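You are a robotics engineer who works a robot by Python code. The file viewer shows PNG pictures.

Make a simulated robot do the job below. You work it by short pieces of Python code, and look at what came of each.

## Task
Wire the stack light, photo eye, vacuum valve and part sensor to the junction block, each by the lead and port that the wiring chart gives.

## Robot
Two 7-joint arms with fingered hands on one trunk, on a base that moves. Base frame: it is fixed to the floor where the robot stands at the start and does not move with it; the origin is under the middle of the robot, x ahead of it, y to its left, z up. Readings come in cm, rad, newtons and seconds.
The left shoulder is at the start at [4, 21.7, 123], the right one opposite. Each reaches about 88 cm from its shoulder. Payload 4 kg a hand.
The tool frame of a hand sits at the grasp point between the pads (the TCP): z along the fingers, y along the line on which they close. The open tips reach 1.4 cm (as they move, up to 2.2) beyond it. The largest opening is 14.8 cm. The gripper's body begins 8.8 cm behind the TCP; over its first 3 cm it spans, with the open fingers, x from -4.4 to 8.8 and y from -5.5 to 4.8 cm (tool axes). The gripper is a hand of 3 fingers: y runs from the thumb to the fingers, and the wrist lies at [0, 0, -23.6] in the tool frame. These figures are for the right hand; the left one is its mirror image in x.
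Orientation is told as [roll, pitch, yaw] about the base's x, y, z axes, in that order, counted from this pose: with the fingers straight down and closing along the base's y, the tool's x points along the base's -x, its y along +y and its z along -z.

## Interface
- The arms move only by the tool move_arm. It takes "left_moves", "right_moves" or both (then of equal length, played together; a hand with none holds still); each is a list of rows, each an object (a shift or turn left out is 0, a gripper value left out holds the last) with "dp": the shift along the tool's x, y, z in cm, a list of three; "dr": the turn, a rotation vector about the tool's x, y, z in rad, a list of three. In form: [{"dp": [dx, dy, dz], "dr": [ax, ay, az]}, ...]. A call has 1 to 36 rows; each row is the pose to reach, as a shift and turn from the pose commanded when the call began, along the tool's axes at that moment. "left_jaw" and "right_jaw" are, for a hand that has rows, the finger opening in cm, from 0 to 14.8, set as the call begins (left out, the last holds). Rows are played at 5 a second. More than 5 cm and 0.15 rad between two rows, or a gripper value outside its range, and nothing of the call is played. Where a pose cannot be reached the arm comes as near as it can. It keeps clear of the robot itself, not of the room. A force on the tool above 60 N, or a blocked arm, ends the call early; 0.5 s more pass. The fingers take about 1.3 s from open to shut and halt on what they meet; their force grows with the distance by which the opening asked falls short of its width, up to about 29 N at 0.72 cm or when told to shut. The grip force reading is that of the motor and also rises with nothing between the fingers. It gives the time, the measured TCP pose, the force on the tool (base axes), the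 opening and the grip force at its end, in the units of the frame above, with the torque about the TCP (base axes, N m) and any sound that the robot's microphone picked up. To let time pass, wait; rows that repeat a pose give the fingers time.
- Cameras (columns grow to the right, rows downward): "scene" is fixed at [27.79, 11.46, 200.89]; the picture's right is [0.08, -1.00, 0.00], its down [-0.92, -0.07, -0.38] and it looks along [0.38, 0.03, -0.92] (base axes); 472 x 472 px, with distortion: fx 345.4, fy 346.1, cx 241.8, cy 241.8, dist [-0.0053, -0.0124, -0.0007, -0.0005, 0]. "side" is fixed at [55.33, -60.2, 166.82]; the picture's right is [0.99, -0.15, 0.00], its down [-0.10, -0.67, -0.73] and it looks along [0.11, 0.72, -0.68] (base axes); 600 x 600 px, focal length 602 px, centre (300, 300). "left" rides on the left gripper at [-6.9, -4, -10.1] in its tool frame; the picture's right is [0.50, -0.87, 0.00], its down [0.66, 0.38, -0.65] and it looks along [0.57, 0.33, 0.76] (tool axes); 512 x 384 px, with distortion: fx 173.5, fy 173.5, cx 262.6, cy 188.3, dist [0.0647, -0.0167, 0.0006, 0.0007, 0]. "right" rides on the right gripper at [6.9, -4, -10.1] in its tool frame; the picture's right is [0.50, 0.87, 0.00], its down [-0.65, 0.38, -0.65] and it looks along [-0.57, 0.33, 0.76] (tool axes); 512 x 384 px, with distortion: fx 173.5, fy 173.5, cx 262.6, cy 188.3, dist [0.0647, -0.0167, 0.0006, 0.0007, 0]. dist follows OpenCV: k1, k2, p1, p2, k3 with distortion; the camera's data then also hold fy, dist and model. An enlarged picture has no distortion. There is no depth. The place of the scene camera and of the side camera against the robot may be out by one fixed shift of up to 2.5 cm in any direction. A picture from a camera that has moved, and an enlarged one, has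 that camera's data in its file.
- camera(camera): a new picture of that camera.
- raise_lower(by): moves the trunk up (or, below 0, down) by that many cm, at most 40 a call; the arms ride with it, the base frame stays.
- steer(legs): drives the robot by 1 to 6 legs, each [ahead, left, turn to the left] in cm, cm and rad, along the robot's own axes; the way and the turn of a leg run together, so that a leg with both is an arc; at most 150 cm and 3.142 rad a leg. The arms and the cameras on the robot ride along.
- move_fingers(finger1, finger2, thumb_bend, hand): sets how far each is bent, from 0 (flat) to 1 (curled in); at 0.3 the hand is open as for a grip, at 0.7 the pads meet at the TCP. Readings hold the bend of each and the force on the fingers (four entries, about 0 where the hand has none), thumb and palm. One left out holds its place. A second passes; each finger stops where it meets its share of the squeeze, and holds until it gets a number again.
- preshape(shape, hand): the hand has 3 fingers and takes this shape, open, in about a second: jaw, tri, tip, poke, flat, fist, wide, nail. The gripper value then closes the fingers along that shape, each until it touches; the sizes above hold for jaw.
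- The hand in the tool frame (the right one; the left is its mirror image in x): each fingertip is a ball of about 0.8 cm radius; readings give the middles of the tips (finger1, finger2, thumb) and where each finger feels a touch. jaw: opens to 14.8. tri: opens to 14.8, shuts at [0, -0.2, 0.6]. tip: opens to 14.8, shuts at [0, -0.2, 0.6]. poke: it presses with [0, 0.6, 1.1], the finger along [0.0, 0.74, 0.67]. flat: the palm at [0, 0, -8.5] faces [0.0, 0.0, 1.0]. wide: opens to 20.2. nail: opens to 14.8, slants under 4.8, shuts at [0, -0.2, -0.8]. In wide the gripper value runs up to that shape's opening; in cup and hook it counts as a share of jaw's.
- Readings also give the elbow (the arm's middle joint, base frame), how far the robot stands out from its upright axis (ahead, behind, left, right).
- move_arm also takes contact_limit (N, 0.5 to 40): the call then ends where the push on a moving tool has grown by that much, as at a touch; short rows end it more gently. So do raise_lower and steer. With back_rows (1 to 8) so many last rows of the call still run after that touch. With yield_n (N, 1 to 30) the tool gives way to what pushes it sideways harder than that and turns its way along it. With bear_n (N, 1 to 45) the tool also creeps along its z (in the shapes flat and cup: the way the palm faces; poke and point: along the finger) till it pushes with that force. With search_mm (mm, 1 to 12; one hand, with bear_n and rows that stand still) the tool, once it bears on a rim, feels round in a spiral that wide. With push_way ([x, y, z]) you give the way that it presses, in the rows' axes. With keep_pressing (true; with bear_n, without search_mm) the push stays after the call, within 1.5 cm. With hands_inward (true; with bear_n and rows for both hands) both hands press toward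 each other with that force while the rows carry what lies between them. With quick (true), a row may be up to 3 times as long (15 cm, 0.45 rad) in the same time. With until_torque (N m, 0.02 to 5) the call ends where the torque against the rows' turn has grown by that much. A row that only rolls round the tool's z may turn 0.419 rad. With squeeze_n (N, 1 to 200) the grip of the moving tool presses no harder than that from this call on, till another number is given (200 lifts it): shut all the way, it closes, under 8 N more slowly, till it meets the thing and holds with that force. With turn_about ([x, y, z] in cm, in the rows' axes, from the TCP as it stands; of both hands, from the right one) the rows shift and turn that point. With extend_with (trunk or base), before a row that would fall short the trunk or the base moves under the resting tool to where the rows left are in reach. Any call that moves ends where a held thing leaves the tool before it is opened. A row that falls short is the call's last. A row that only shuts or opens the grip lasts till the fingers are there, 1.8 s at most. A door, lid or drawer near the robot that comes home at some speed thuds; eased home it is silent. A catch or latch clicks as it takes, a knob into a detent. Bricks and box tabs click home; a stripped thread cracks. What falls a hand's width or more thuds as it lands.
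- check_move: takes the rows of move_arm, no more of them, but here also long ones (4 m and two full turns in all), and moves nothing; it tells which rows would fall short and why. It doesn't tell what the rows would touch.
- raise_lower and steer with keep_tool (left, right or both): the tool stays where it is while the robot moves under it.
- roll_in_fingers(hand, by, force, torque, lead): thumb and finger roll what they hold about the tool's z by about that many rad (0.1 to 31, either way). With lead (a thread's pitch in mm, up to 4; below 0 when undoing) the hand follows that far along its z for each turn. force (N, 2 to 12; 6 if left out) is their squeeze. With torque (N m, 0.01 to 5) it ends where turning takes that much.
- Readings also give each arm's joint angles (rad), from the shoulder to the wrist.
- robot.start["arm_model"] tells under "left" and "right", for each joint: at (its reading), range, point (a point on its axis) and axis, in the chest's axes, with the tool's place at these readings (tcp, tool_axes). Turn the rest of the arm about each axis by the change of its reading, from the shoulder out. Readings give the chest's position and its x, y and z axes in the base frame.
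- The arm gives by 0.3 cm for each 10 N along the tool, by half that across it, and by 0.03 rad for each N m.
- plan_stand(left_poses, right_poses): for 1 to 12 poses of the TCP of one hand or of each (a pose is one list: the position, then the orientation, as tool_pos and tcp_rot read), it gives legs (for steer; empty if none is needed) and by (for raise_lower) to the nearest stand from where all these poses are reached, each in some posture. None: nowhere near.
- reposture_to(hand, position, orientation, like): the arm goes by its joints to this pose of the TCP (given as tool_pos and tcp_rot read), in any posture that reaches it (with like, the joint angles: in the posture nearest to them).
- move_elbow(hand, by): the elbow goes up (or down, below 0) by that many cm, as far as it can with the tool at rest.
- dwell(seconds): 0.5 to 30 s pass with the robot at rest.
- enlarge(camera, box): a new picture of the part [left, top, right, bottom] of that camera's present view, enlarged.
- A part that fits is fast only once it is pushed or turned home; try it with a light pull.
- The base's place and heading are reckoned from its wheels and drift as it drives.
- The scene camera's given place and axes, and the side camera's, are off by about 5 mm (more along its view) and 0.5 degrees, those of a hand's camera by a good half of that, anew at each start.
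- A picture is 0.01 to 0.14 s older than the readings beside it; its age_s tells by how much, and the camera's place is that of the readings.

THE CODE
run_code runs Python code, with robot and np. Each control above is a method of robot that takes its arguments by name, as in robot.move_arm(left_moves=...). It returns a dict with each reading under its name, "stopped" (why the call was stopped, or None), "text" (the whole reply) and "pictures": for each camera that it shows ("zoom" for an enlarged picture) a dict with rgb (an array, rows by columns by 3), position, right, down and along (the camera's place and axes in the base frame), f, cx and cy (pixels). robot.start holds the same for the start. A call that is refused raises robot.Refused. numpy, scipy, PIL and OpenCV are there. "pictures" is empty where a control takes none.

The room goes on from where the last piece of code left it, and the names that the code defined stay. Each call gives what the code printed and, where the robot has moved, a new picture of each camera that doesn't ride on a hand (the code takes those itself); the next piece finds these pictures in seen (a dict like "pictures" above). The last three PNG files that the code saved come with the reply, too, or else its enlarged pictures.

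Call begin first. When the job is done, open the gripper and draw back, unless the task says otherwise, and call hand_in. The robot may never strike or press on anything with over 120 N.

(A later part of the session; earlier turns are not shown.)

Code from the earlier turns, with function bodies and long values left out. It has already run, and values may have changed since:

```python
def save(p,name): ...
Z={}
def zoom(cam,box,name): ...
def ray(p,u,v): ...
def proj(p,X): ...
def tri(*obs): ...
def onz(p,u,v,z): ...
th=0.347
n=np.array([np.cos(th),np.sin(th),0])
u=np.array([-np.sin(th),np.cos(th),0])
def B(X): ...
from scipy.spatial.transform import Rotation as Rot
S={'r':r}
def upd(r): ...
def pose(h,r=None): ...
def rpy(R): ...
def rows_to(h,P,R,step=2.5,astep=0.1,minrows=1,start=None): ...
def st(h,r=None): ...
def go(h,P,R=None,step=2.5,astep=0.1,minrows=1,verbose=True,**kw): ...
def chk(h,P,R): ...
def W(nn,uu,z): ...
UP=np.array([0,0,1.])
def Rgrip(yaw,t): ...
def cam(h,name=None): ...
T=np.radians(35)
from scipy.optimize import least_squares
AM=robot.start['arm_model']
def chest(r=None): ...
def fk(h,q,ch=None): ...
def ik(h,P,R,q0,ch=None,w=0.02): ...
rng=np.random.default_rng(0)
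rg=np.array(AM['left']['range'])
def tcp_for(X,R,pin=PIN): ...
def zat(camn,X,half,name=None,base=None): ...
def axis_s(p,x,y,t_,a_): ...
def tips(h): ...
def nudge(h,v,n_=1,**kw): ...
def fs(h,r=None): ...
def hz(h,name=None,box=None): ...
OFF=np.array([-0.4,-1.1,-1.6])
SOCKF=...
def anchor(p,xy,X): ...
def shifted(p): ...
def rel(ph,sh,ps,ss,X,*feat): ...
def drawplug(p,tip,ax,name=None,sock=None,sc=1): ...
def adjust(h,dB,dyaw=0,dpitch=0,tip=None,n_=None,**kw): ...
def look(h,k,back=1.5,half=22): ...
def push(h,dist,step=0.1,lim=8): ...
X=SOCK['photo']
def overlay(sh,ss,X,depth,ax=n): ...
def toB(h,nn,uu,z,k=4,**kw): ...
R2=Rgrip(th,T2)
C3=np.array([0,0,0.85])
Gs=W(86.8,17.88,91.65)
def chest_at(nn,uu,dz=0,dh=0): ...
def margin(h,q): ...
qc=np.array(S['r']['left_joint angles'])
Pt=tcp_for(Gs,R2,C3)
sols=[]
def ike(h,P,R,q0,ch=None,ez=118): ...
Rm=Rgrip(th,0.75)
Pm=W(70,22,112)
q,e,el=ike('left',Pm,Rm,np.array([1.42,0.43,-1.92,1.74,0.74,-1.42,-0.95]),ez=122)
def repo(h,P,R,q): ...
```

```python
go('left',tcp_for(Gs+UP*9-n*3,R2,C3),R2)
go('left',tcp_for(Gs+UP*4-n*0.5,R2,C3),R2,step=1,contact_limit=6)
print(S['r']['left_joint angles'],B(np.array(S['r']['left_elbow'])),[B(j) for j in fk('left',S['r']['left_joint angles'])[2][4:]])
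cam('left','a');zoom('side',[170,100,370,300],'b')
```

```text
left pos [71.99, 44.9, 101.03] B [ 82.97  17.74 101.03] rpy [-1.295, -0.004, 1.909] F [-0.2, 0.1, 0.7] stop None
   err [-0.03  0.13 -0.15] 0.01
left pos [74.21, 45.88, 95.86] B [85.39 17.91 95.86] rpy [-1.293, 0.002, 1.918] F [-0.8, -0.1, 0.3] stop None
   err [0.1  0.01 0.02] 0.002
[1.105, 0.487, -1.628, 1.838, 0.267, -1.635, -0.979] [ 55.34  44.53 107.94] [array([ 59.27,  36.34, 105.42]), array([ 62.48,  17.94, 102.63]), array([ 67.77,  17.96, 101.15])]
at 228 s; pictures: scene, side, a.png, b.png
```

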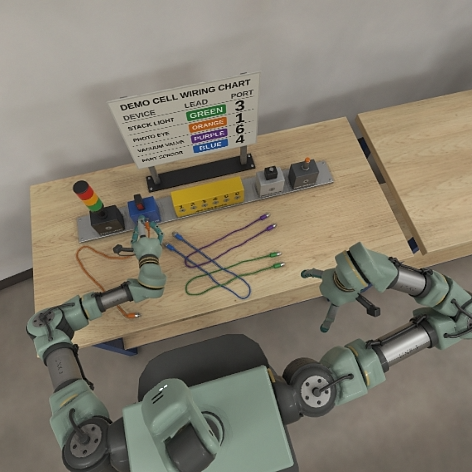

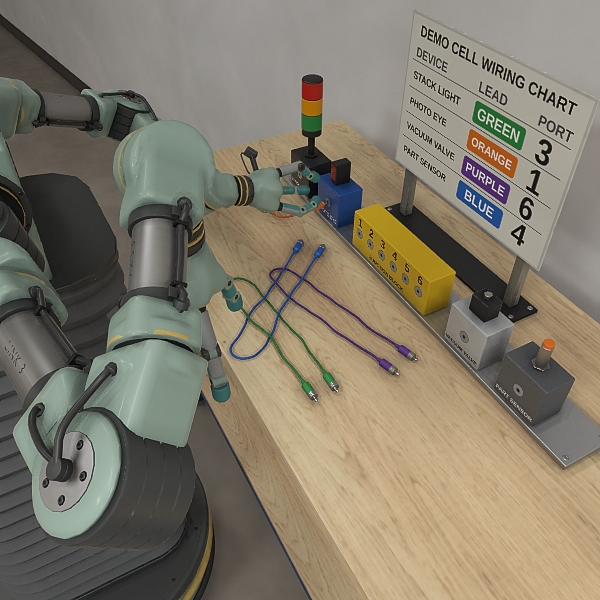

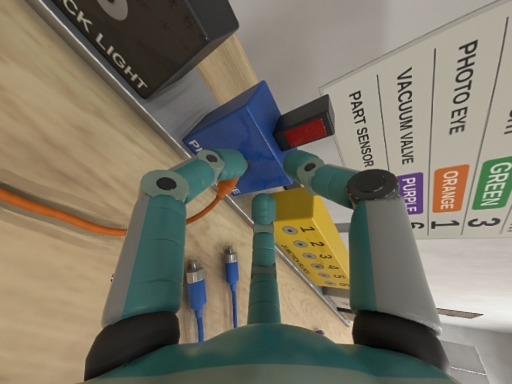

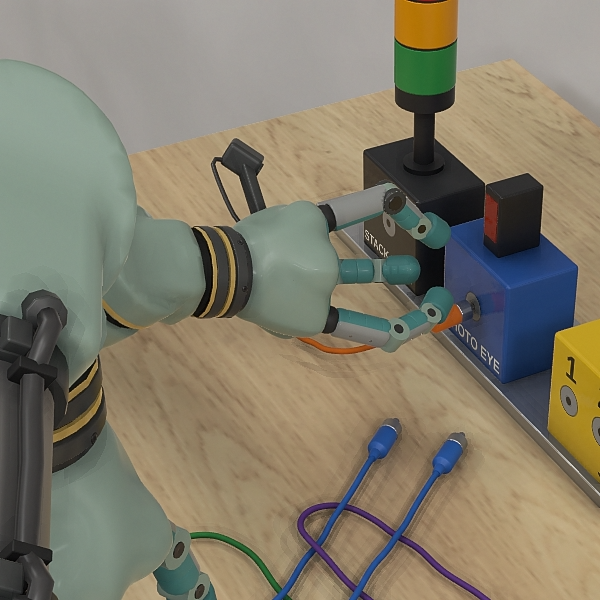

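```python
r=upd(robot.move_elbow(hand='left',by=9));print(r['left_joint angles'],B(np.array(r['left_elbow'])))
go('left',tcp_for(Gs-0.1*u-0.1*UP,R2,C3),R2,step=0.5,contact_limit=3);fs('left')
print(S['r']['left_joint angles'],B(np.array(S['r']['left_elbow'])))
look('left','photo',back=3,half=30)
```

```text
[1.415, 0.407, -2.072, 1.841, 0.436, -1.712, -0.572] [ 59.25  42.1  116.39]
left pos [74.9, 45.86, 91.69] B [86.03 17.65 91.69] rpy [-1.293, 0.002, 1.918] F [0.3, -0.9, -0.1] stop None
   err [-0.09  0.1   0.09] 0.002
tips [[-2.2, 1.22, 0.58], [2.04, 1.2, 0.53]] bend [0.61, 0.61, 0.61] ff [0.1, 0.0, 0.1, 0.1, 0.0, 0.0] touch None grip 0.1 F [0.3, -0.9, -0.1] None
[1.351, 0.361, -2.117, 1.719, 0.356, -1.649, -0.531] [ 59.08  40.54 114.18]
at 232 s; pictures: scene, side, a.png, b.png
```

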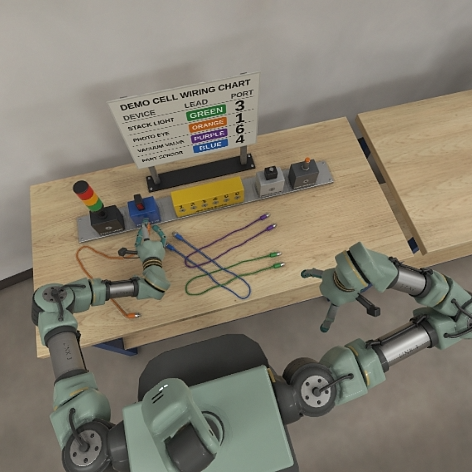

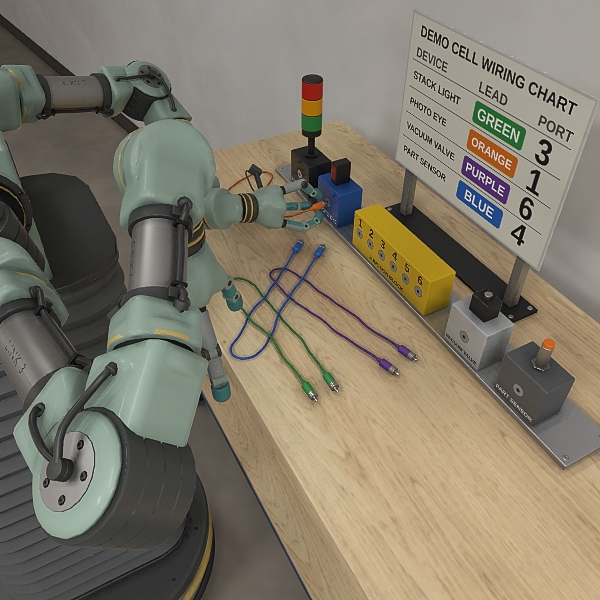

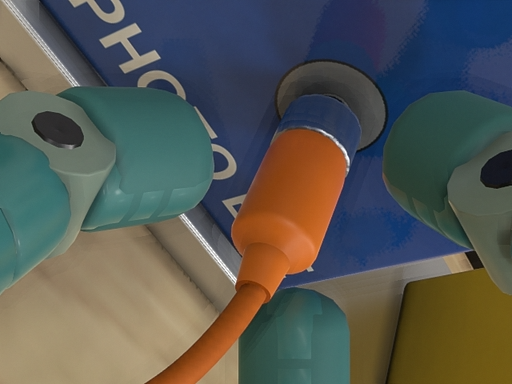

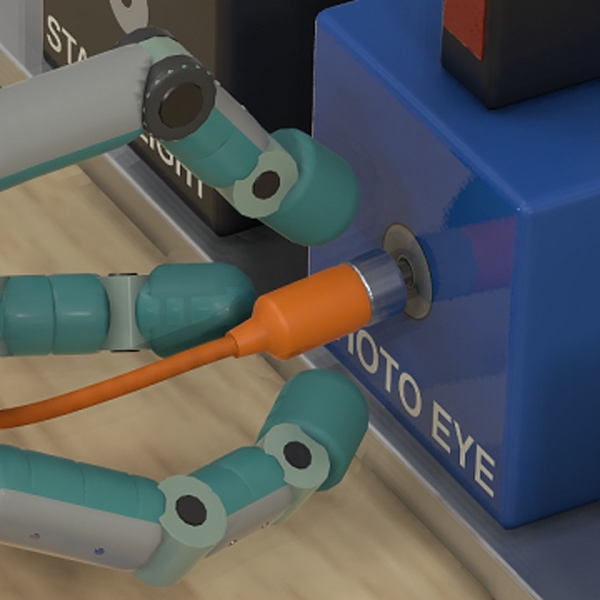

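```python
def jaw(h,w,k=6,**kw):
    return upd(robot.move_arm(**{h+'_moves':[{'dp':[0,0,0]}]*k,h+'_jaw':w},**kw))
nudge('left',u*0.1+UP*0.08)
jaw('left',0,k=10,squeeze_n=6);fs('left');st('left');print(S['r']['left_fingertips'],S['r']['left_grip_width'])
look('left','photo',back=3,half=30)
```

```text
tips [[-1.29, 0.72, 0.5], [1.35, 0.57, 0.55]] bend [0.67, 0.67, 0.68] ff [5.2, 5.2, 0.0, 0.1, 3.4, 0.0] touch [[-0.86, 0.44, 0.49], [0.73, 0.52, 0.55], [0.03, -0.43, 0.66]] grip 5.2 F [1.1, 1.4, -1.1] None
left pos [74.76, 46.14, 91.74] B [86.   17.97 91.74] rpy [-1.293, 0.002, 1.918] F [0.38, 0.16, -0.18] stop None
[[-1.29, 0.72, 0.5], [1.35, 0.57, 0.55], [-0.05, -1.05, 0.48]] 1.11
at 236 s; pictures: scene, side, a.png, b.png
```

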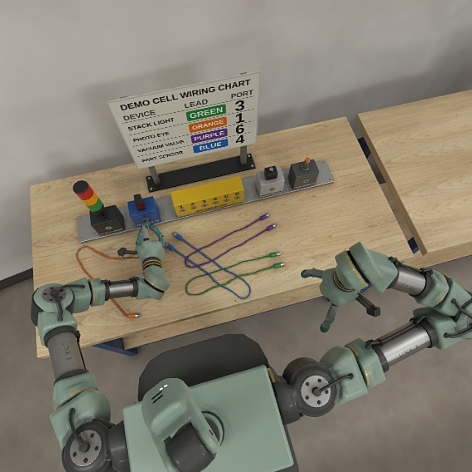

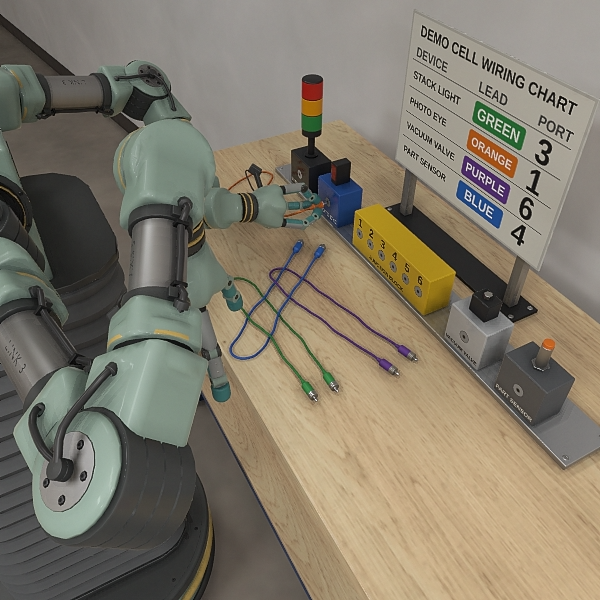

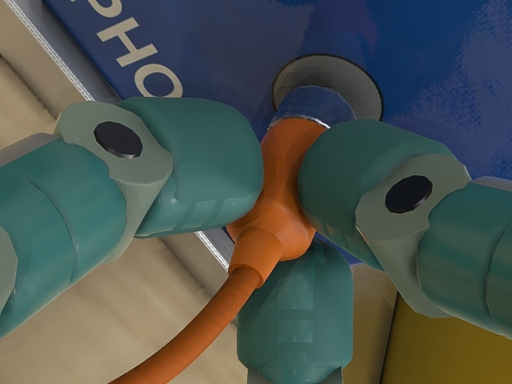

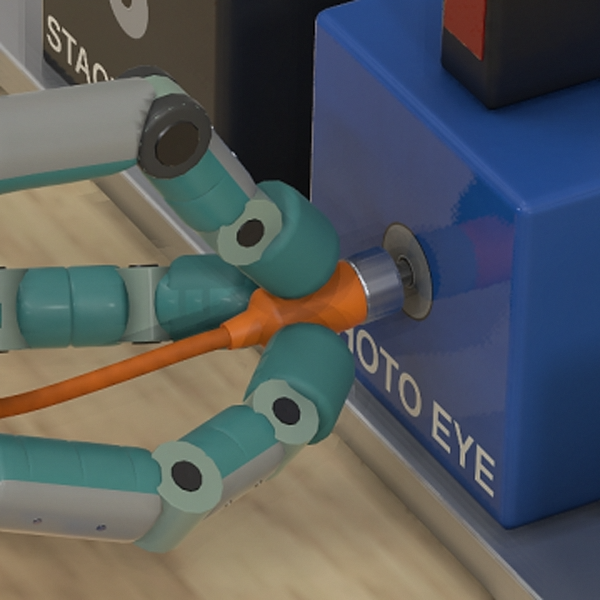

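```python
out,A,Bc=rel(Z['a'],(328,100),Z['b'],(406,271),X,((246,275),(225,337)))
d=B(out[0]);k_=3.2/abs(d[0])
print(-d[1]*k_,-d[2]*k_)
nudge('left',-u*d[1]*k_-UP*d[2]*k_,3)
jaw('left',0,k=8,squeeze_n=200);fs('left');st('left');print(S['r']['left_fingertips'],S['r']['left_grip_width'])
look('left','photo',back=3,half=30)
```

```text
hand cam shift [ 0.08  0.55 -0.44]
rel [-4.45  0.12 -0.36] [0.0, 0.0]
-0.08794728044809229 0.2570425528640449
tips [[-1.31, 0.59, 0.5], [1.07, 0.61, 0.51]] bend [0.67, 0.68, 0.68] ff [25.5, 24.5, 0.0, 0.0, 21.1, 0.0] touch [[-0.84, 0.42, 0.4], [0.67, 0.54, 0.45], [-0.13, -0.29, 0.56]] grip 29.3 F [3.0, 0.0, -0.4] None
left pos [74.99, 45.96, 92.05] B [86.15 17.72 92.05] rpy [-1.293, 0.002, 1.918] F [1.43, 0.89, -0.34] stop None
[[-1.31, 0.59, 0.5], [1.07, 0.61, 0.51], [-0.06, -0.67, 0.34]] 1.16
at 239 s; pictures: scene, side, a.png, b.png
```

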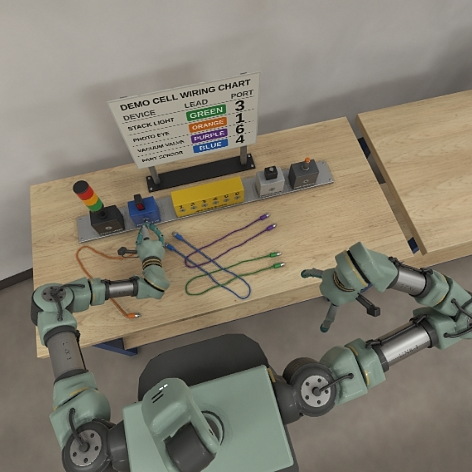

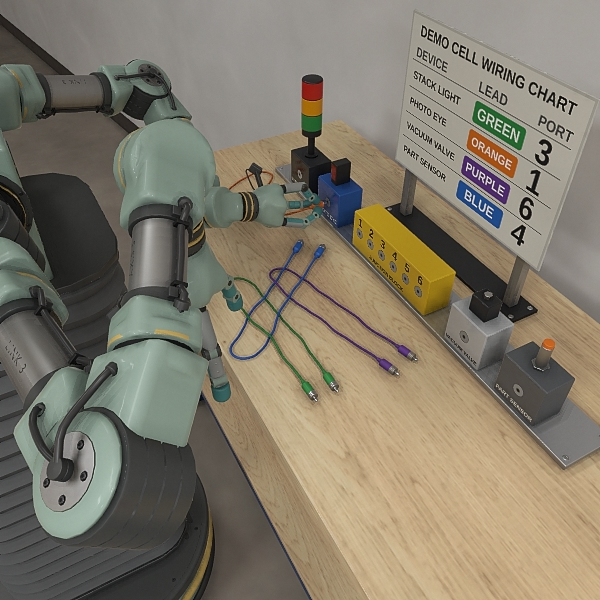

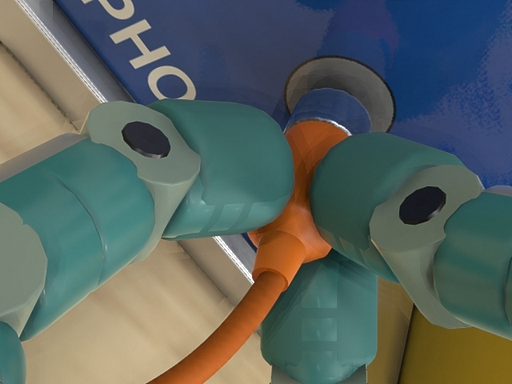

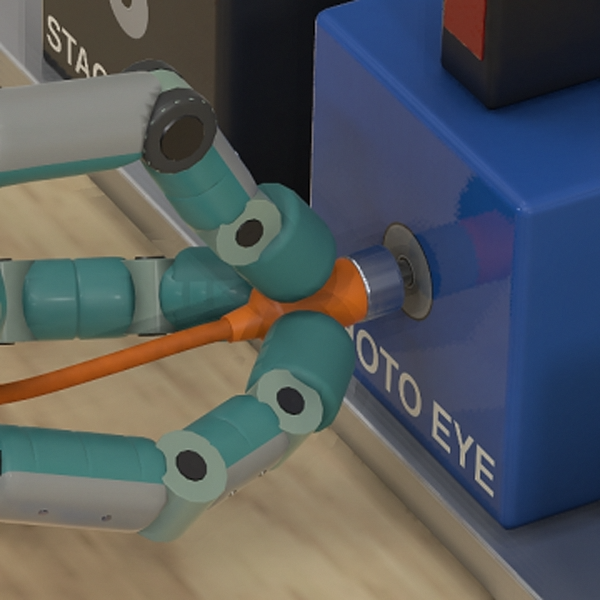

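```python
nudge('left',UP*0.08)
for i in range(4):
    r=push('left',0.25,lim=15)
    if B(np.array(S['r']['left_mean force']))[0]<-20: break
fs('left')
look('left','photo',back=3,half=30)
```

```text
push 0.25 TCP [86.15 17.7  92.11] F [-2.63 -0.07 -0.8 ] ff [29.0, 27.7] tips [[-1.2, 0.63, 0.45], [1.14, 0.71, 0.48]]  []
push 0.25 TCP [86.18 17.72 92.1 ] F [-7.69 -0.12  0.4 ] ff [30.0, 28.9] tips [[-1.2, 0.63, 0.45], [1.14, 0.71, 0.48]]  []
push 0.25 TCP [86.35 17.76 92.16] F [-11.71  -0.03   0.5 ] ff [31.9, 30.9] tips [[-1.2, 0.63, 0.45], [1.14, 0.71, 0.48]]  []
push 0.25 TCP [86.62 17.8  92.1 ] F [-9.7   0.08  0.21] ff [31.7, 30.7] tips [[-1.2, 0.63, 0.45], [1.14, 0.71, 0.48]]  ['heard: snap']
tips [[-1.2, 0.63, 0.45], [1.14, 0.71, 0.48]] bend [0.67, 0.68, 0.69] ff [31.7, 30.7, 0.0, 0.0, 19.6, 0.1] touch [[-0.83, 0.67, 0.49], [0.71, 0.61, 0.36], [-0.11, -0.41, 0.54]] grip 28.9 F [-9.5, -3.0, 1.0] None
at 245 s; pictures: scene, side, a.png, b.png
```

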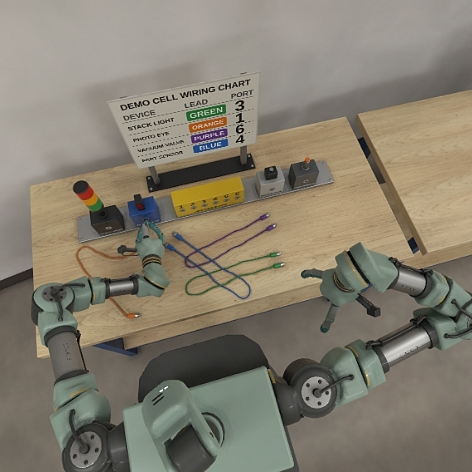

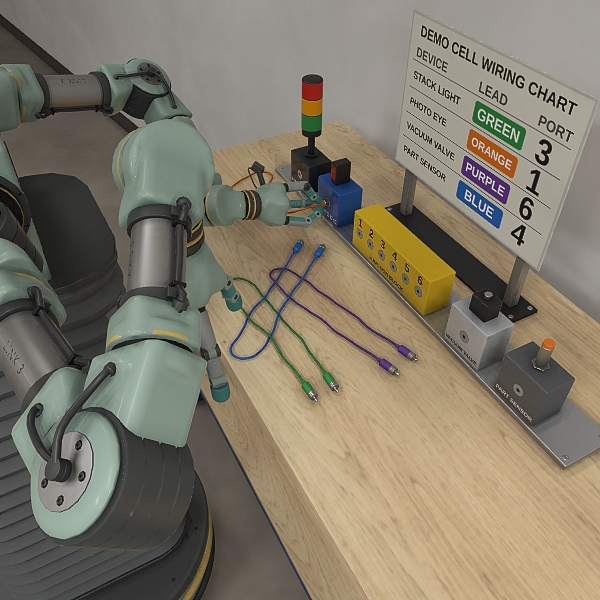

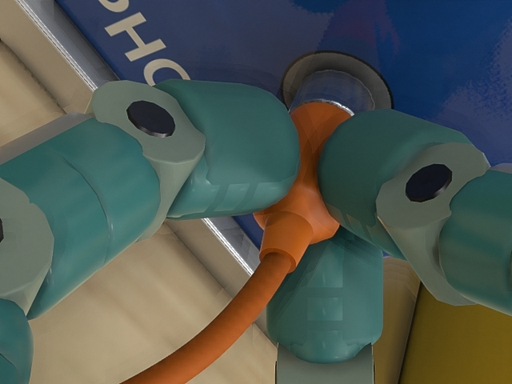

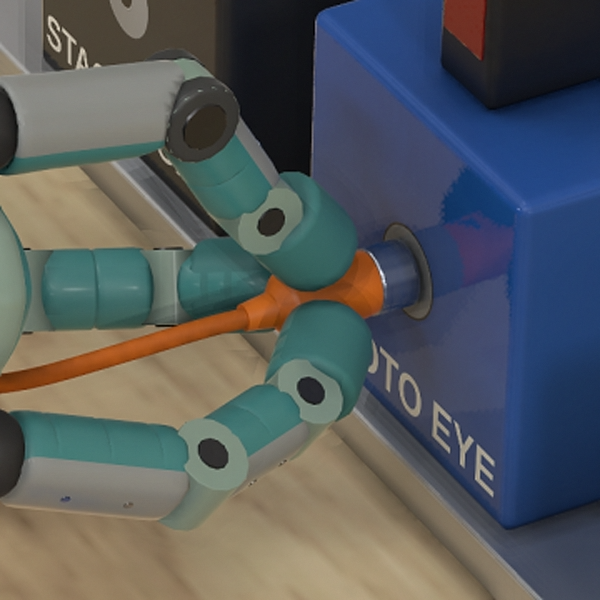

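```python
push('left',0.25,lim=15);push('left',0.2,lim=15)
zat('side',X-2*n-W(*OFF),20,'a')
push('left',-0.6,lim=30);push('left',-0.4,lim=30);push('left',-0.2,lim=30)
zat('side',X-2*n-W(*OFF),20,'b')
```

```text
push 0.25 TCP [86.72 17.82 92.25] F [-12.42   0.14   1.25] ff [32.4, 30.9] tips [[-1.2, 0.63, 0.45], [1.14, 0.71, 0.48]]  []
push 0.2 TCP [86.74 17.81 92.26] F [-15.07   0.71   1.27] ff [33.6, 31.7] tips [[-1.2, 0.63, 0.45], [1.14, 0.71, 0.48]]  []
push -0.6 TCP [86.68 17.83 92.23] F [-4.29 -1.03  0.16] ff [31.5, 31.1] tips [[-1.2, 0.63, 0.45], [1.14, 0.71, 0.48]]  []
push -0.4 TCP [86.64 17.69 91.96] F [ 3.   -0.62 -0.27] ff [31.2, 30.3] tips [[-1.2, 0.63, 0.45], [1.14, 0.71, 0.48]]  []
push -0.2 TCP [86.6  17.69 92.  ] F [ 5.32 -1.01 -0.12] ff [30.4, 29.8] tips [[-1.2, 0.63, 0.45], [1.14, 0.71, 0.48]]  []
at 254 s; pictures: scene, side, a.png, b.png
```

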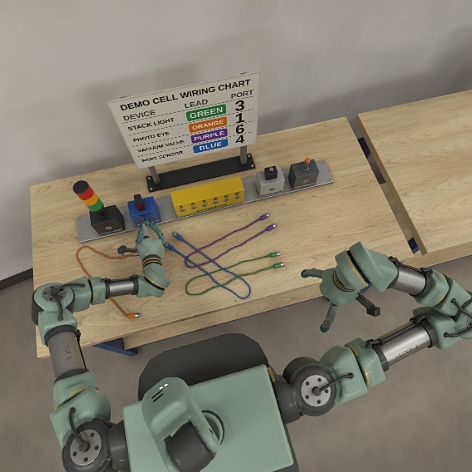

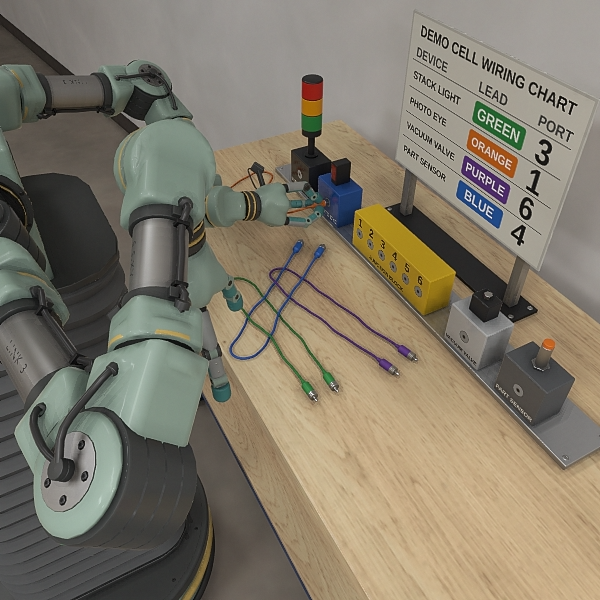

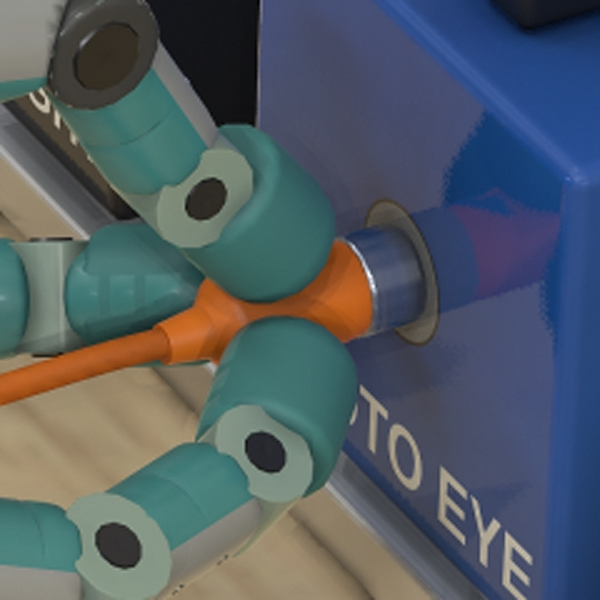

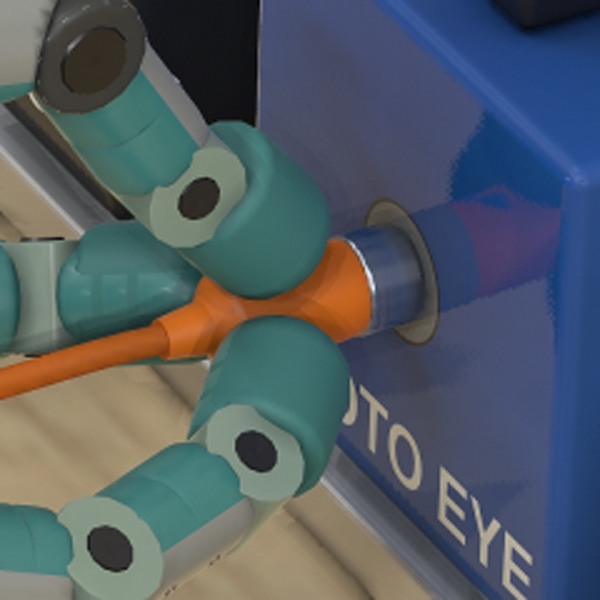

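```python
push('left',0.7,lim=30);push('left',-0.3,lim=30)
jaw('left',3.0,k=6);fs('left')
nudge('left',UP*5-n*1,8,contact_limit=4);st('left')
go('left',Pm,Rm)
zat('side',X-2*n-W(*OFF),20,'a')
zoom('scene',[60,220,180,340],'b')
```

```text
push 0.7 TCP [86.69 17.72 92.14] F [-7.58 -0.17  0.65] ff [32.6, 30.9] tips [[-1.23, 0.66, 0.42], [1.14, 0.71, 0.48]]  []
push -0.3 TCP [86.66 17.72 92.13] F [-1.73 -1.01  0.82] ff [31.8, 30.7] tips [[-1.23, 0.66, 0.42], [1.14, 0.71, 0.48]]  []
tips [[-2.09, 1.17, 0.65], [1.97, 1.25, 0.45]] bend [0.62, 0.62, 0.62] ff [0.0, 0.1, 0.0, 0.1, 0.0, 0.1] touch None grip 0.1 F [0.2, -0.9, -0.4] None
left pos [74.34, 45.83, 97.13] B [85.49 17.82 97.13] rpy [-1.289, 0.004, 1.925] F [0.3, 0.1, 0.6] stop None
left pos [58.24, 44.64, 112.0] B [ 69.95  22.17 112.  ] rpy [-0.754, 0.002, 1.912] F [0.3, 0.0, 0.1] stop None
   err [ 0.11 -0.15  0.  ] 0.007
at 265 s; pictures: scene, side, a.png, b.png
```

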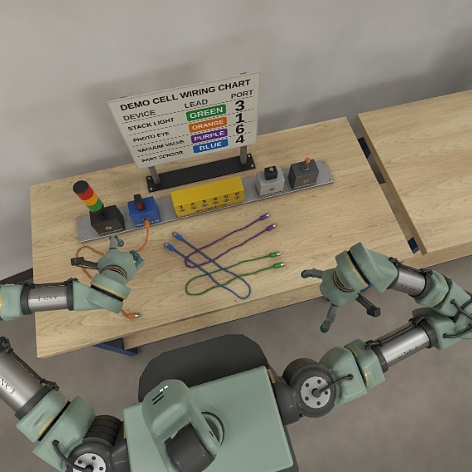

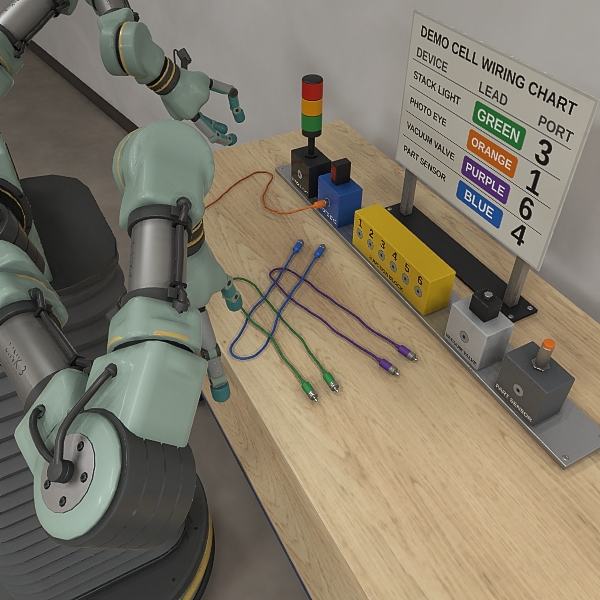

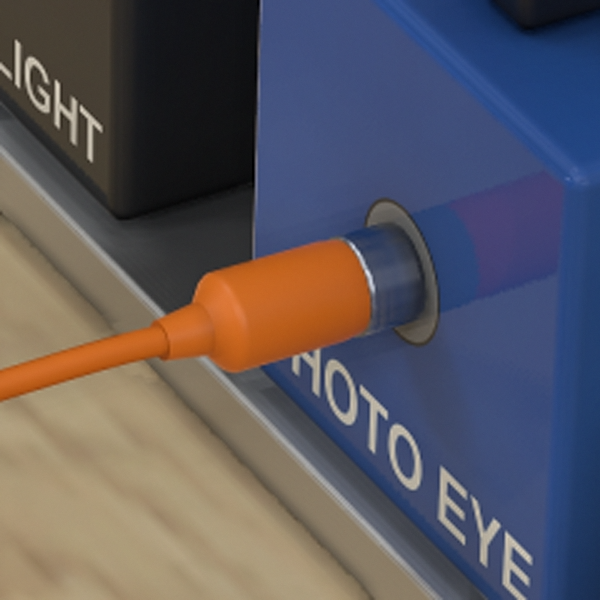

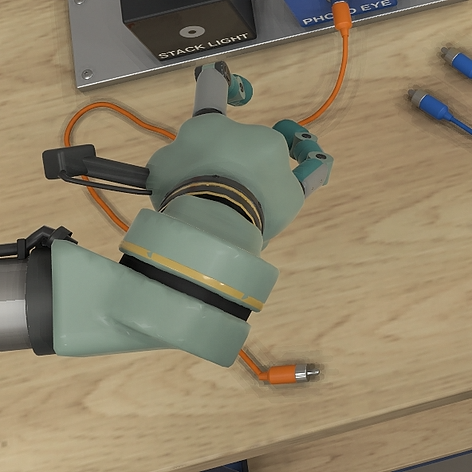

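```python
OFF=np.array([-0.35,-1.35,-1.35])
SOCK={k:W(*(np.array(v)+OFF)) for k,v in SOCKF.items()}
ZAX=86.65
def plug_scene(p,tipxy,bootxy):
    t_=onz(p,*tipxy,88.35)+W(OFF[0],OFF[1],0);b_=onz(p,*bootxy,88.35)+W(OFF[0],OFF[1],0);t_[2]=b_[2]=ZAX
    d=t_-b_;yaw=np.arctan2(d[1],d[0]);print('tip',B(t_),'len',round(np.linalg.norm(d),2),'yaw rel',round(yaw-th,3));return t_,yaw
tp,yw=plug_scene(Z['b'],(316,373),(261,376))
def dirv(y): return np.array([np.cos(y),np.sin(y),0])
def pinchshape(h,b=0.635):
    upd(robot.move_fingers(finger1=0.58,finger2=0.58,hand=h))
    upd(robot.move_fingers(thumb_bend=1.0,hand=h))
    upd(robot.move_fingers(finger1=b,finger2=b,hand=h));print(S['r'][h+'_fingertips'])
pinchshape('left')
R=Rgrip(th-1.2,T);P=W(66,28,112)
q,e,el=ike('left',P,R,np.array([1.4,1.0,-1.3,1.9,-1.6,1.8,-1.2]),ez=124);print(q,e,B(el))
repo('left',P,R,q)
DCAM={'left':np.array([-0.35,0.23,0.33]),'right':np.zeros(3)}
def fixcam(h,p):
    q=dict(p);q['position']=np.array(p['position'])+pose(h)[1]@DCAM[h];return q
def hover(h,tp,yw,name='a'):
    R=Rgrip(yw,T);G=tp-3.2*dirv(yw)
    go(h,tcp_for(G+UP*12-dirv(yw)*3,R),R,verbose=False)
    go(h,tcp_for(G+UP*5-dirv(yw)*3,R),R,step=1.5)
    print(S['r'][h+'_joint angles'],B(np.array(S['r'][h+'_elbow'])))
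    Z[name]=fixcam(h,zat(h,G+dirv(yw)*0.7,38,name));return Z[name]
hover('left',tp,yw)
```

```text
tip [58.69 26.13 86.65] len 4.53 yaw rel -1.787
[[-1.84, 1.12, 0.62], [1.87, 1.09, 0.52], [0.07, 2.83, -3.88]]
[ 1.58  1.11 -1.29  2.08 -1.71  1.45 -0.64] 0.0003559167195598422 [ 43.84  61.32 124.02]
left pos [52.55, 48.68, 112.05] B [ 65.97  27.91 112.05] rpy [-0.611, -0.001, 0.716] F [0.8, 0.3, 1.2] stop None
[1.571, 1.115, -1.283, 2.1, -1.719, 1.443, -0.623] [ 43.55  61.48 124.44]
left pos [45.64, 50.43, 92.74] B [60.07 31.9  92.74] rpy [-0.613, 0.0, 0.132] F [-0.3, 0.1, -0.1] stop None
   err [-0.09 -0.16 -0.07] 0.002
[1.18, 1.161, -1.44, 1.941, -1.602, 1.319, -1.545] [ 41.37  62.34 117.1 ]
at 277 s; pictures: scene, side, a.png
```

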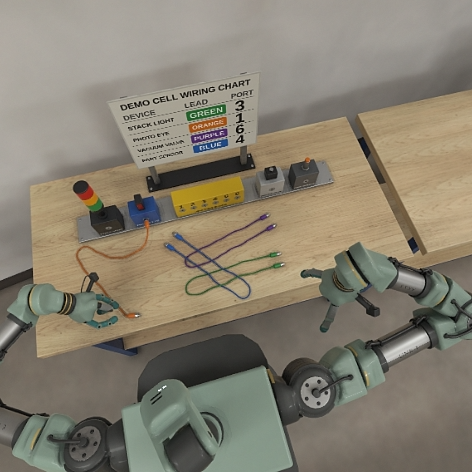

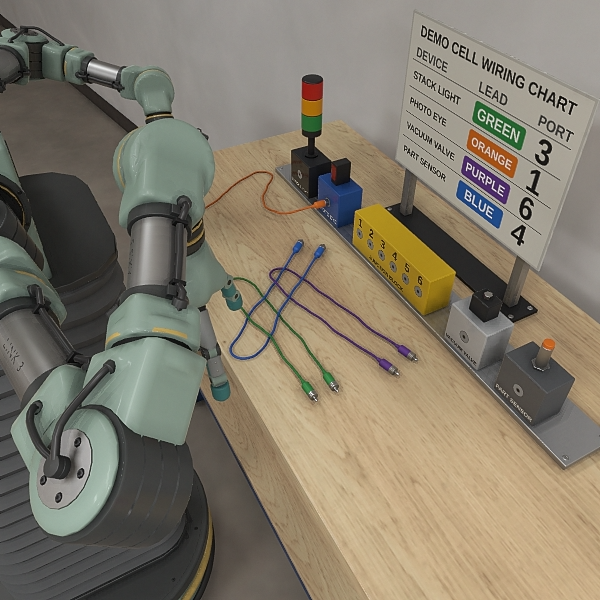

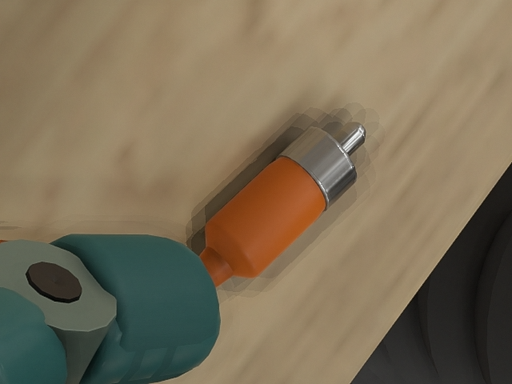

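```python
def plug_hand(p,tipxy,rearxy):
    t_=onz(p,*tipxy,ZAX);b_=onz(p,*rearxy,ZAX);d=t_-b_;yaw=np.arctan2(d[1],d[0])
    print('tip',B(t_),'len',round(np.linalg.norm(d),2),'yaw rel',round(yaw-th,3));return t_,yaw
def descend(h,tp,yw,s=3.2):
    R=Rgrip(yw,T);G=tp-s*dirv(yw)
    go(h,tcp_for(G+UP*3,R),R,step=1.2,verbose=False)
    go(h,tcp_for(G+UP*0.9,R),R,step=0.7,contact_limit=3)
    e=tcp_for(G+UP*0.9,R)-pose(h)[0];e[2]=0
    nudge(h,0.6*e)
    return G
def grab(h,G):
    upd(robot.move_fingers(finger1=0.648,finger2=0.648,hand=h));fs(h)
    nudge(h,-UP*1.6,16,contact_limit=3);st(h);fs(h)
    for b_ in (0.665,0.68,0.72):
        upd(robot.move_fingers(finger1=b_,finger2=b_,hand=h))
    fs(h);st(h)
tp,yw=plug_hand(Z['a'],(358,132),(231,251.5))
G=descend('left',tp,yw);hz('left','a')
grab('left',G);hz('left','b')
```

```text
tip [58.65 26.16 86.65] len 3.82 yaw rel -1.767
left pos [45.82, 47.28, 88.52] B [59.17 28.88 88.52] rpy [-0.614, -0.004, 0.15] F [-0.5, 0.3, 0.4] stop None
   err [0.02 0.02 0.05] 0.005
tips [[-1.76, 1.05, 0.57], [1.59, 0.99, 0.62]] bend [0.64, 0.64, 1.0] ff [0.1, 0.0, 0.0, 0.0, 0.1, 0.1] touch None grip 0.2 F [1.2, 0.5, -0.7] None
left pos [45.83, 47.33, 88.17] B [59.19 28.92 88.17] rpy [-0.614, -0.004, 0.15] F [-0.1, 1.2, 3.1] stop stopped in row 10 (left hand): the force on the tool changed by as much as was asked; the commanded pose now lies on the row's line, as far along as the tool got
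tips [[-1.58, 1.03, 0.68], [1.59, 0.99, 0.62]] bend [0.64, 0.64, 1.0] ff [0.9, 2.7, 0.0, 0.0, 0.0, 0.0] touch [[-1.31, 1.34, 1.49], [1.23, 1.31, 1.47], None] grip 1.9 F [-0.1, 1.2, 3.1] stopped in row 10 (left hand): the force on the tool changed by as much as was asked; the commanded pose now lies on the row's line, as far along as the tool got
tips [[-1.14, 0.27, 0.62], [1.35, 0.39, 0.65]] bend [0.68, 0.66, 1.0] ff [5.8, 5.7, 0.1, 0.0, 0.0, 0.1] touch [[-0.6, 0.31, 0.82], [0.77, 0.49, 0.92], None] grip 6.2 F [0.3, 0.0, 0.0] None
left pos [45.77, 47.21, 87.81] B [59.1  28.83 87.81] rpy [-0.614, -0.004, 0.15] F [-0.17, -0.9, 1.86] stop None
at 287 s; pictures: scene, side, a.png, b.png
```

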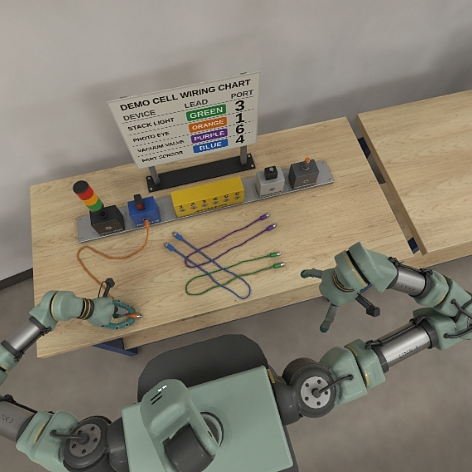

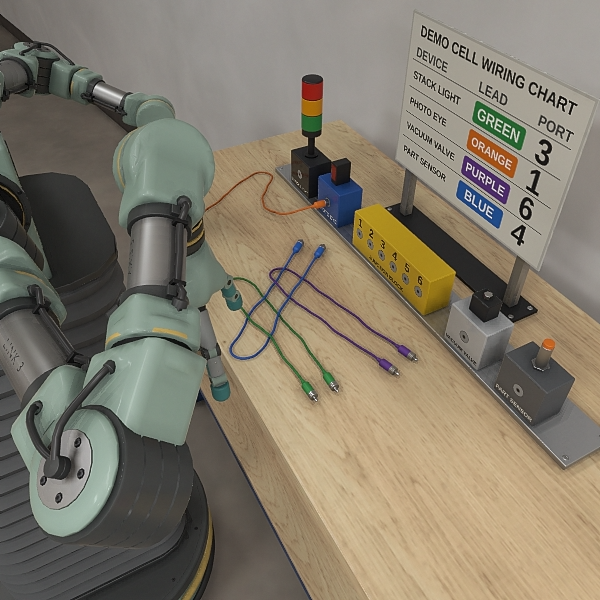

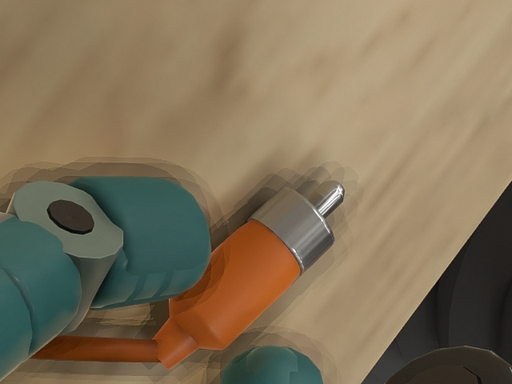

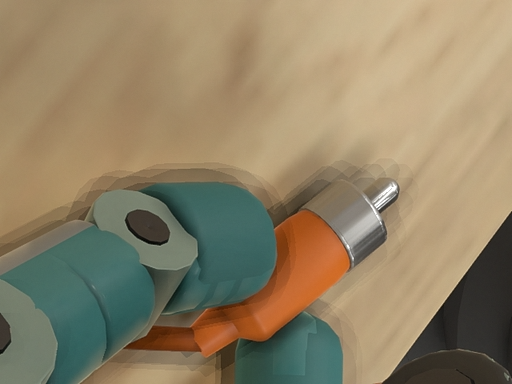

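```python
upd(robot.move_fingers(finger1=0.655,finger2=0.655,hand='left'))
nudge('left',UP*0.5,2)
upd(robot.move_fingers(finger1=0.635,finger2=0.635,hand='left'))
nudge('left',UP*12,6);st('left')
# park the right arm low beside the base
jaw('right',3.0,k=6)
Pr=W(24,-34,72);Rr=Rgrip(th,0.0)
rgr=np.array(AM['right']['range'])
q,e,el=ike('right',Pr,Rr,np.array([0.0,0.6,-0.3,1.6,-1.5,2.0,0.0]),ez=95);print(q,e,B(el),margin('right',q).min())
Pr=W(26,-40,62)
q,e,el=ike('right',Pr,Rr,q,ez=95);print(q,e,B(el),margin('right',q).min())
print(S['r']['right_joint angles'])
chk('right',W(30,-45,100),pose('right')[1])
chk('right',W(26,-42,66),pose('right')[1])
```

```text
left pos [45.78, 47.23, 100.23] B [ 59.11  28.85 100.23] rpy [-0.612, -0.002, 0.153] F [0.1, 0.1, -0.2] stop None
[-1.15  0.62  0.38  2.22 -2.86  1.36 -0.26] 0.24002157654011091 [ -0.46 -35.47 109.03] 2.220446049250313e-16
[-0.79  0.42  0.46  1.75 -2.86  1.39 -0.75] 0.005710764995533976 [  3.55 -29.56  98.5 ] 1.0125233984581428e-13
[1.798, 1.499, -1.148, 2.525, -1.969, 2.468, 1.742]
right hand would fall short: row 1, 2, 3, 4 (row 1: joint 4 at its end (1 is at the shoulder); short by 6.4 cm and 0.0 rad; another posture of the arm reaches the last pose; with extend_with the robot looks for a place from which the rows are in reach)
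right fingertips at the last pose, as now bent (base frame): [[41.4, -31.7, 99.4], [45.0, -30.4, 99.4], [44.3, -34.2, 99.4]]
right hand would fall short: row 1, 2, 3, 4, 5, 6, 7 (row 1: joint 4 at its end (1 is at the shoulder); short by 7.4 cm and 0.0 rad; another posture of the arm reaches the last pose; with extend_with the robot looks for a place from which the rows are in reach)
right fingertips at the last pose, as now bent (base frame): [[36.6, -30.2, 65.4], [40.2, -28.9, 65.4], [39.5, -32.8, 65.4]]
at 295 s; pictures: scene, side
```

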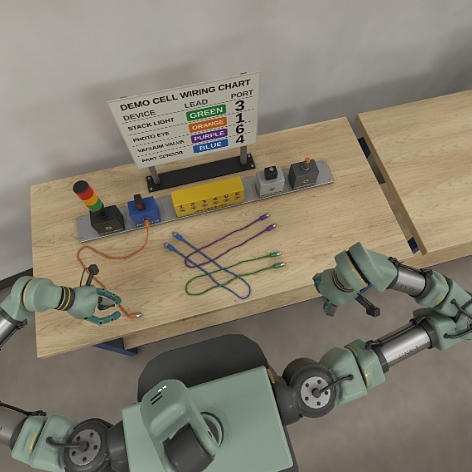

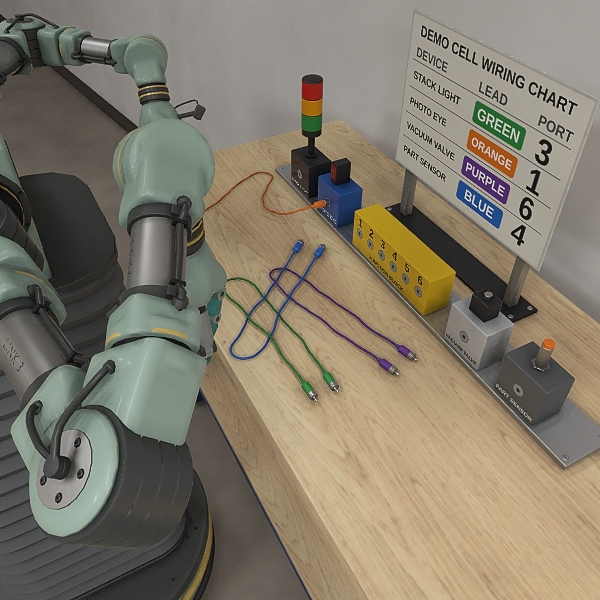

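```python
Rr=pose('right')[1]
wp=[W(38,-48,108),W(28,-55,90),W(26,-50,60)]
rows=[];s0=None
for w_ in wp:
    rows+=rows_to('right',w_,Rr,step=4,start=s0);s0=(w_,Rr)
print(len(rows),robot.check_move(right_moves=rows)['text'])
q=np.array(S['r']['right_joint angles'])
for w_ in wp:
    q,e,el=ik('right',w_,Rr,q,w=0.5);print(q,e,B(el))
```

```text
20 right hand would fall short: row 20 (row 20: joint 2, 3 at its end (1 is at the shoulder); short by 3.1 cm and 0.0 rad; another posture of the arm reaches the last pose; with extend_with the robot looks for a place from which the rows are in reach)
right fingertips at the last pose, as now bent (base frame): [[39.3, -37.7, 59.4], [42.9, -36.5, 59.4], [42.3, -40.3, 59.4]]
[ 1.45  2.06 -1.23  2.1  -2.16  2.18  0.88] 0.016222962936910054 [ 10.63 -46.95 126.19]
[ 1.69  2.28 -1.91  1.9  -2.22  1.63  0.73] 0.012843804407416634 [  3.62 -42.91 119.78]
[ 2.49  2.57 -2.57  1.31 -2.62  1.35  0.48] 1.7769376218960353 [  9.   -34.59  98.2 ]
at 295 s; pictures: scene, side
```

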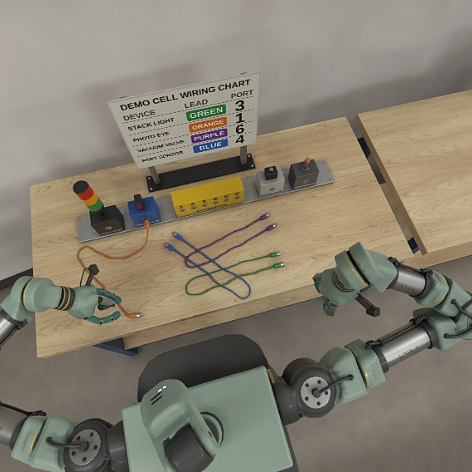

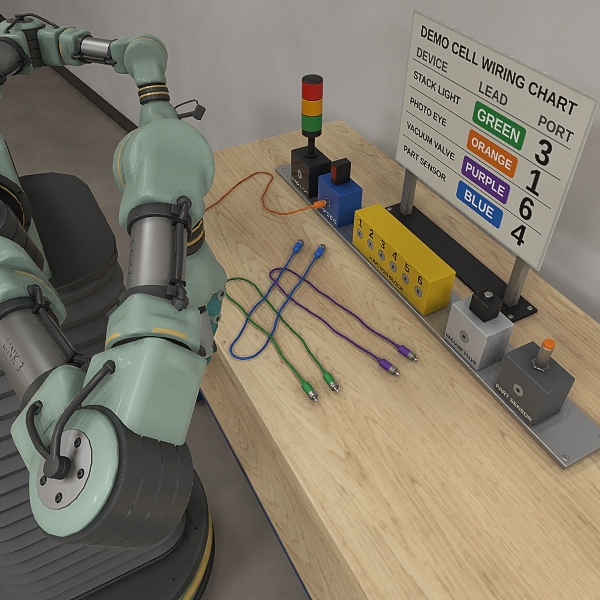

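```python
upd(robot.move_arm(right_moves=rows[:15]));st('right');print(B(np.array(S['r']['right_elbow'])),S['r']['stands out'])
g=zoom('scene',[250,235,300,285],'b')
tp=W(62.8,-24.5,ZAX);yw=th-1.55
go('left',W(62,5,101),Rgrip(yw,T))
hover('left',tp,yw)
```

```text
right pos [43.85, -40.55, 78.59] B [ 27.45 -53.05  78.59] rpy [0.0, 0.001, 0.348] F [0.9, 0.7, 0.2] stop None
[  3.86 -40.52 111.8 ] [48.0, 27.6, 60.9, 68.0]
left pos [56.79, 25.69, 101.12] B [ 62.14   4.85 101.12] rpy [-0.6, 0.005, 0.363] F [0.2, 0.3, -0.5] stop None
   err [-0.19  0.1  -0.12] 0.013
left pos [65.38, 3.72, 92.46] B [ 62.75 -18.74  92.46] rpy [-0.616, -0.001, 0.376] F [0.4, -0.6, 0.4] stop None
   err [-0.07  0.    0.21] 0.01
[1.241, -0.113, -1.529, 1.466, -2.243, 1.166, -0.291] [ 59.19  23.12 111.87]
at 306 s; pictures: scene, side, b.png, a.png
```

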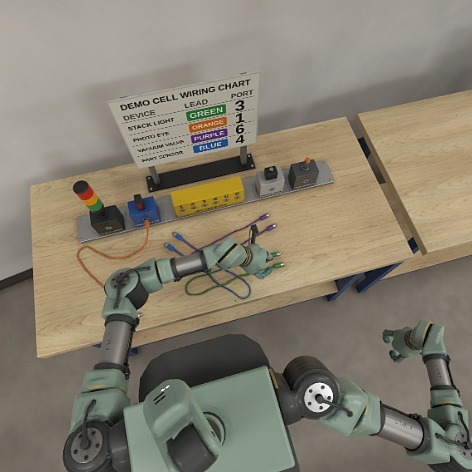

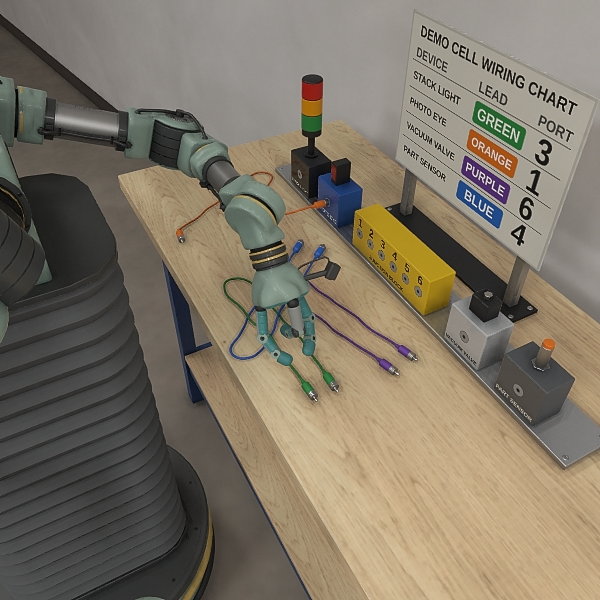

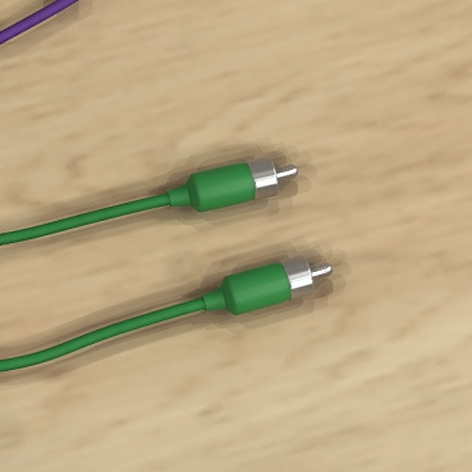

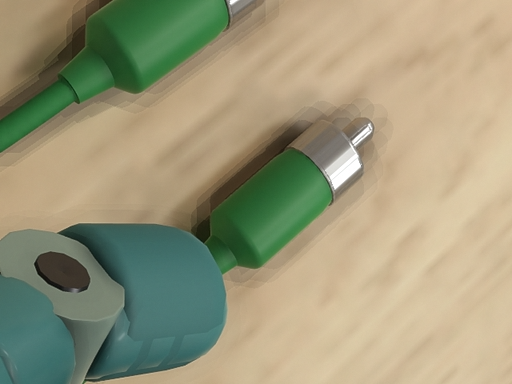

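```python
tp,yw=plug_hand(Z['a'],(365,128),(235.5,239.5))
upd(robot.move_fingers(finger1=0.645,finger2=0.645,hand='left'))
G=descend('left',tp,yw);hz('left','a')
grab('left',G)
nudge('left',UP*2,5);nudge('left',UP*5,5);fs('left')
hz('left','b')
```

```text
tip [ 62.77 -24.71  86.65] len 3.79 yaw rel -1.572
left pos [66.39, 0.75, 88.45] B [ 62.69 -21.87  88.45] rpy [-0.604, -0.005, 0.341] F [0.1, 0.4, 0.3] stop None
   err [ 0.09 -0.01  0.12] 0.01
tips [[-1.58, 1.06, 0.58], [1.57, 0.86, 0.48]] bend [0.64, 0.64, 1.0] ff [0.0, 0.0, 0.0, 0.0, 0.1, 0.1] touch None grip 0.1 F [0.7, -0.2, -0.1] None
left pos [66.47, 0.67, 88.04] B [ 62.74 -21.97  88.04] rpy [-0.605, -0.004, 0.34] F [1.7, -0.6, 3.4] stop stopped in row 9 (left hand): the force on the tool changed by as much as was asked; the commanded pose now lies on the row's line, as far along as the tool got
tips [[-1.71, 1.07, 0.58], [1.71, 1.14, 0.56]] bend [0.64, 0.64, 1.0] ff [1.3, 2.0, 0.1, 0.0, 0.0, 0.1] touch [[-1.28, 1.33, 1.56], [1.31, 1.52, 1.41], None] grip 1.3 F [1.7, -0.6, 3.4] stopped in row 9 (left hand): the force on the tool changed by as much as was asked; the commanded pose now lies on the row's line, as far along as the tool got
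tips [[-0.96, -0.14, 0.33], [0.68, 1.03, 0.45]] bend [0.71, 0.69, 1.0] ff [9.4, 9.5, 0.0, 0.0, 0.1, 0.0] touch [[-0.6, 0.1, 1.33], [0.44, 0.72, 1.13], None] grip 9.4 F [-0.9, -2.7, 4.3] None
left pos [66.42, 0.59, 88.34] B [ 62.66 -22.03  88.34] rpy [-0.607, -0.005, 0.339] F [-0.21, -0.17, 3.39] stop None
tips [[-0.45, 0.01, 0.47], [0.7, 0.36, 0.51]] bend [0.72, 0.7, 1.0] ff [0.0, 0.0, 0.1, 0.0, 0.1, 0.0] touch None grip 0.0 F [0.1, -0.4, -0.4] None
at 322 s; pictures: scene, side, a.png, b.png
```

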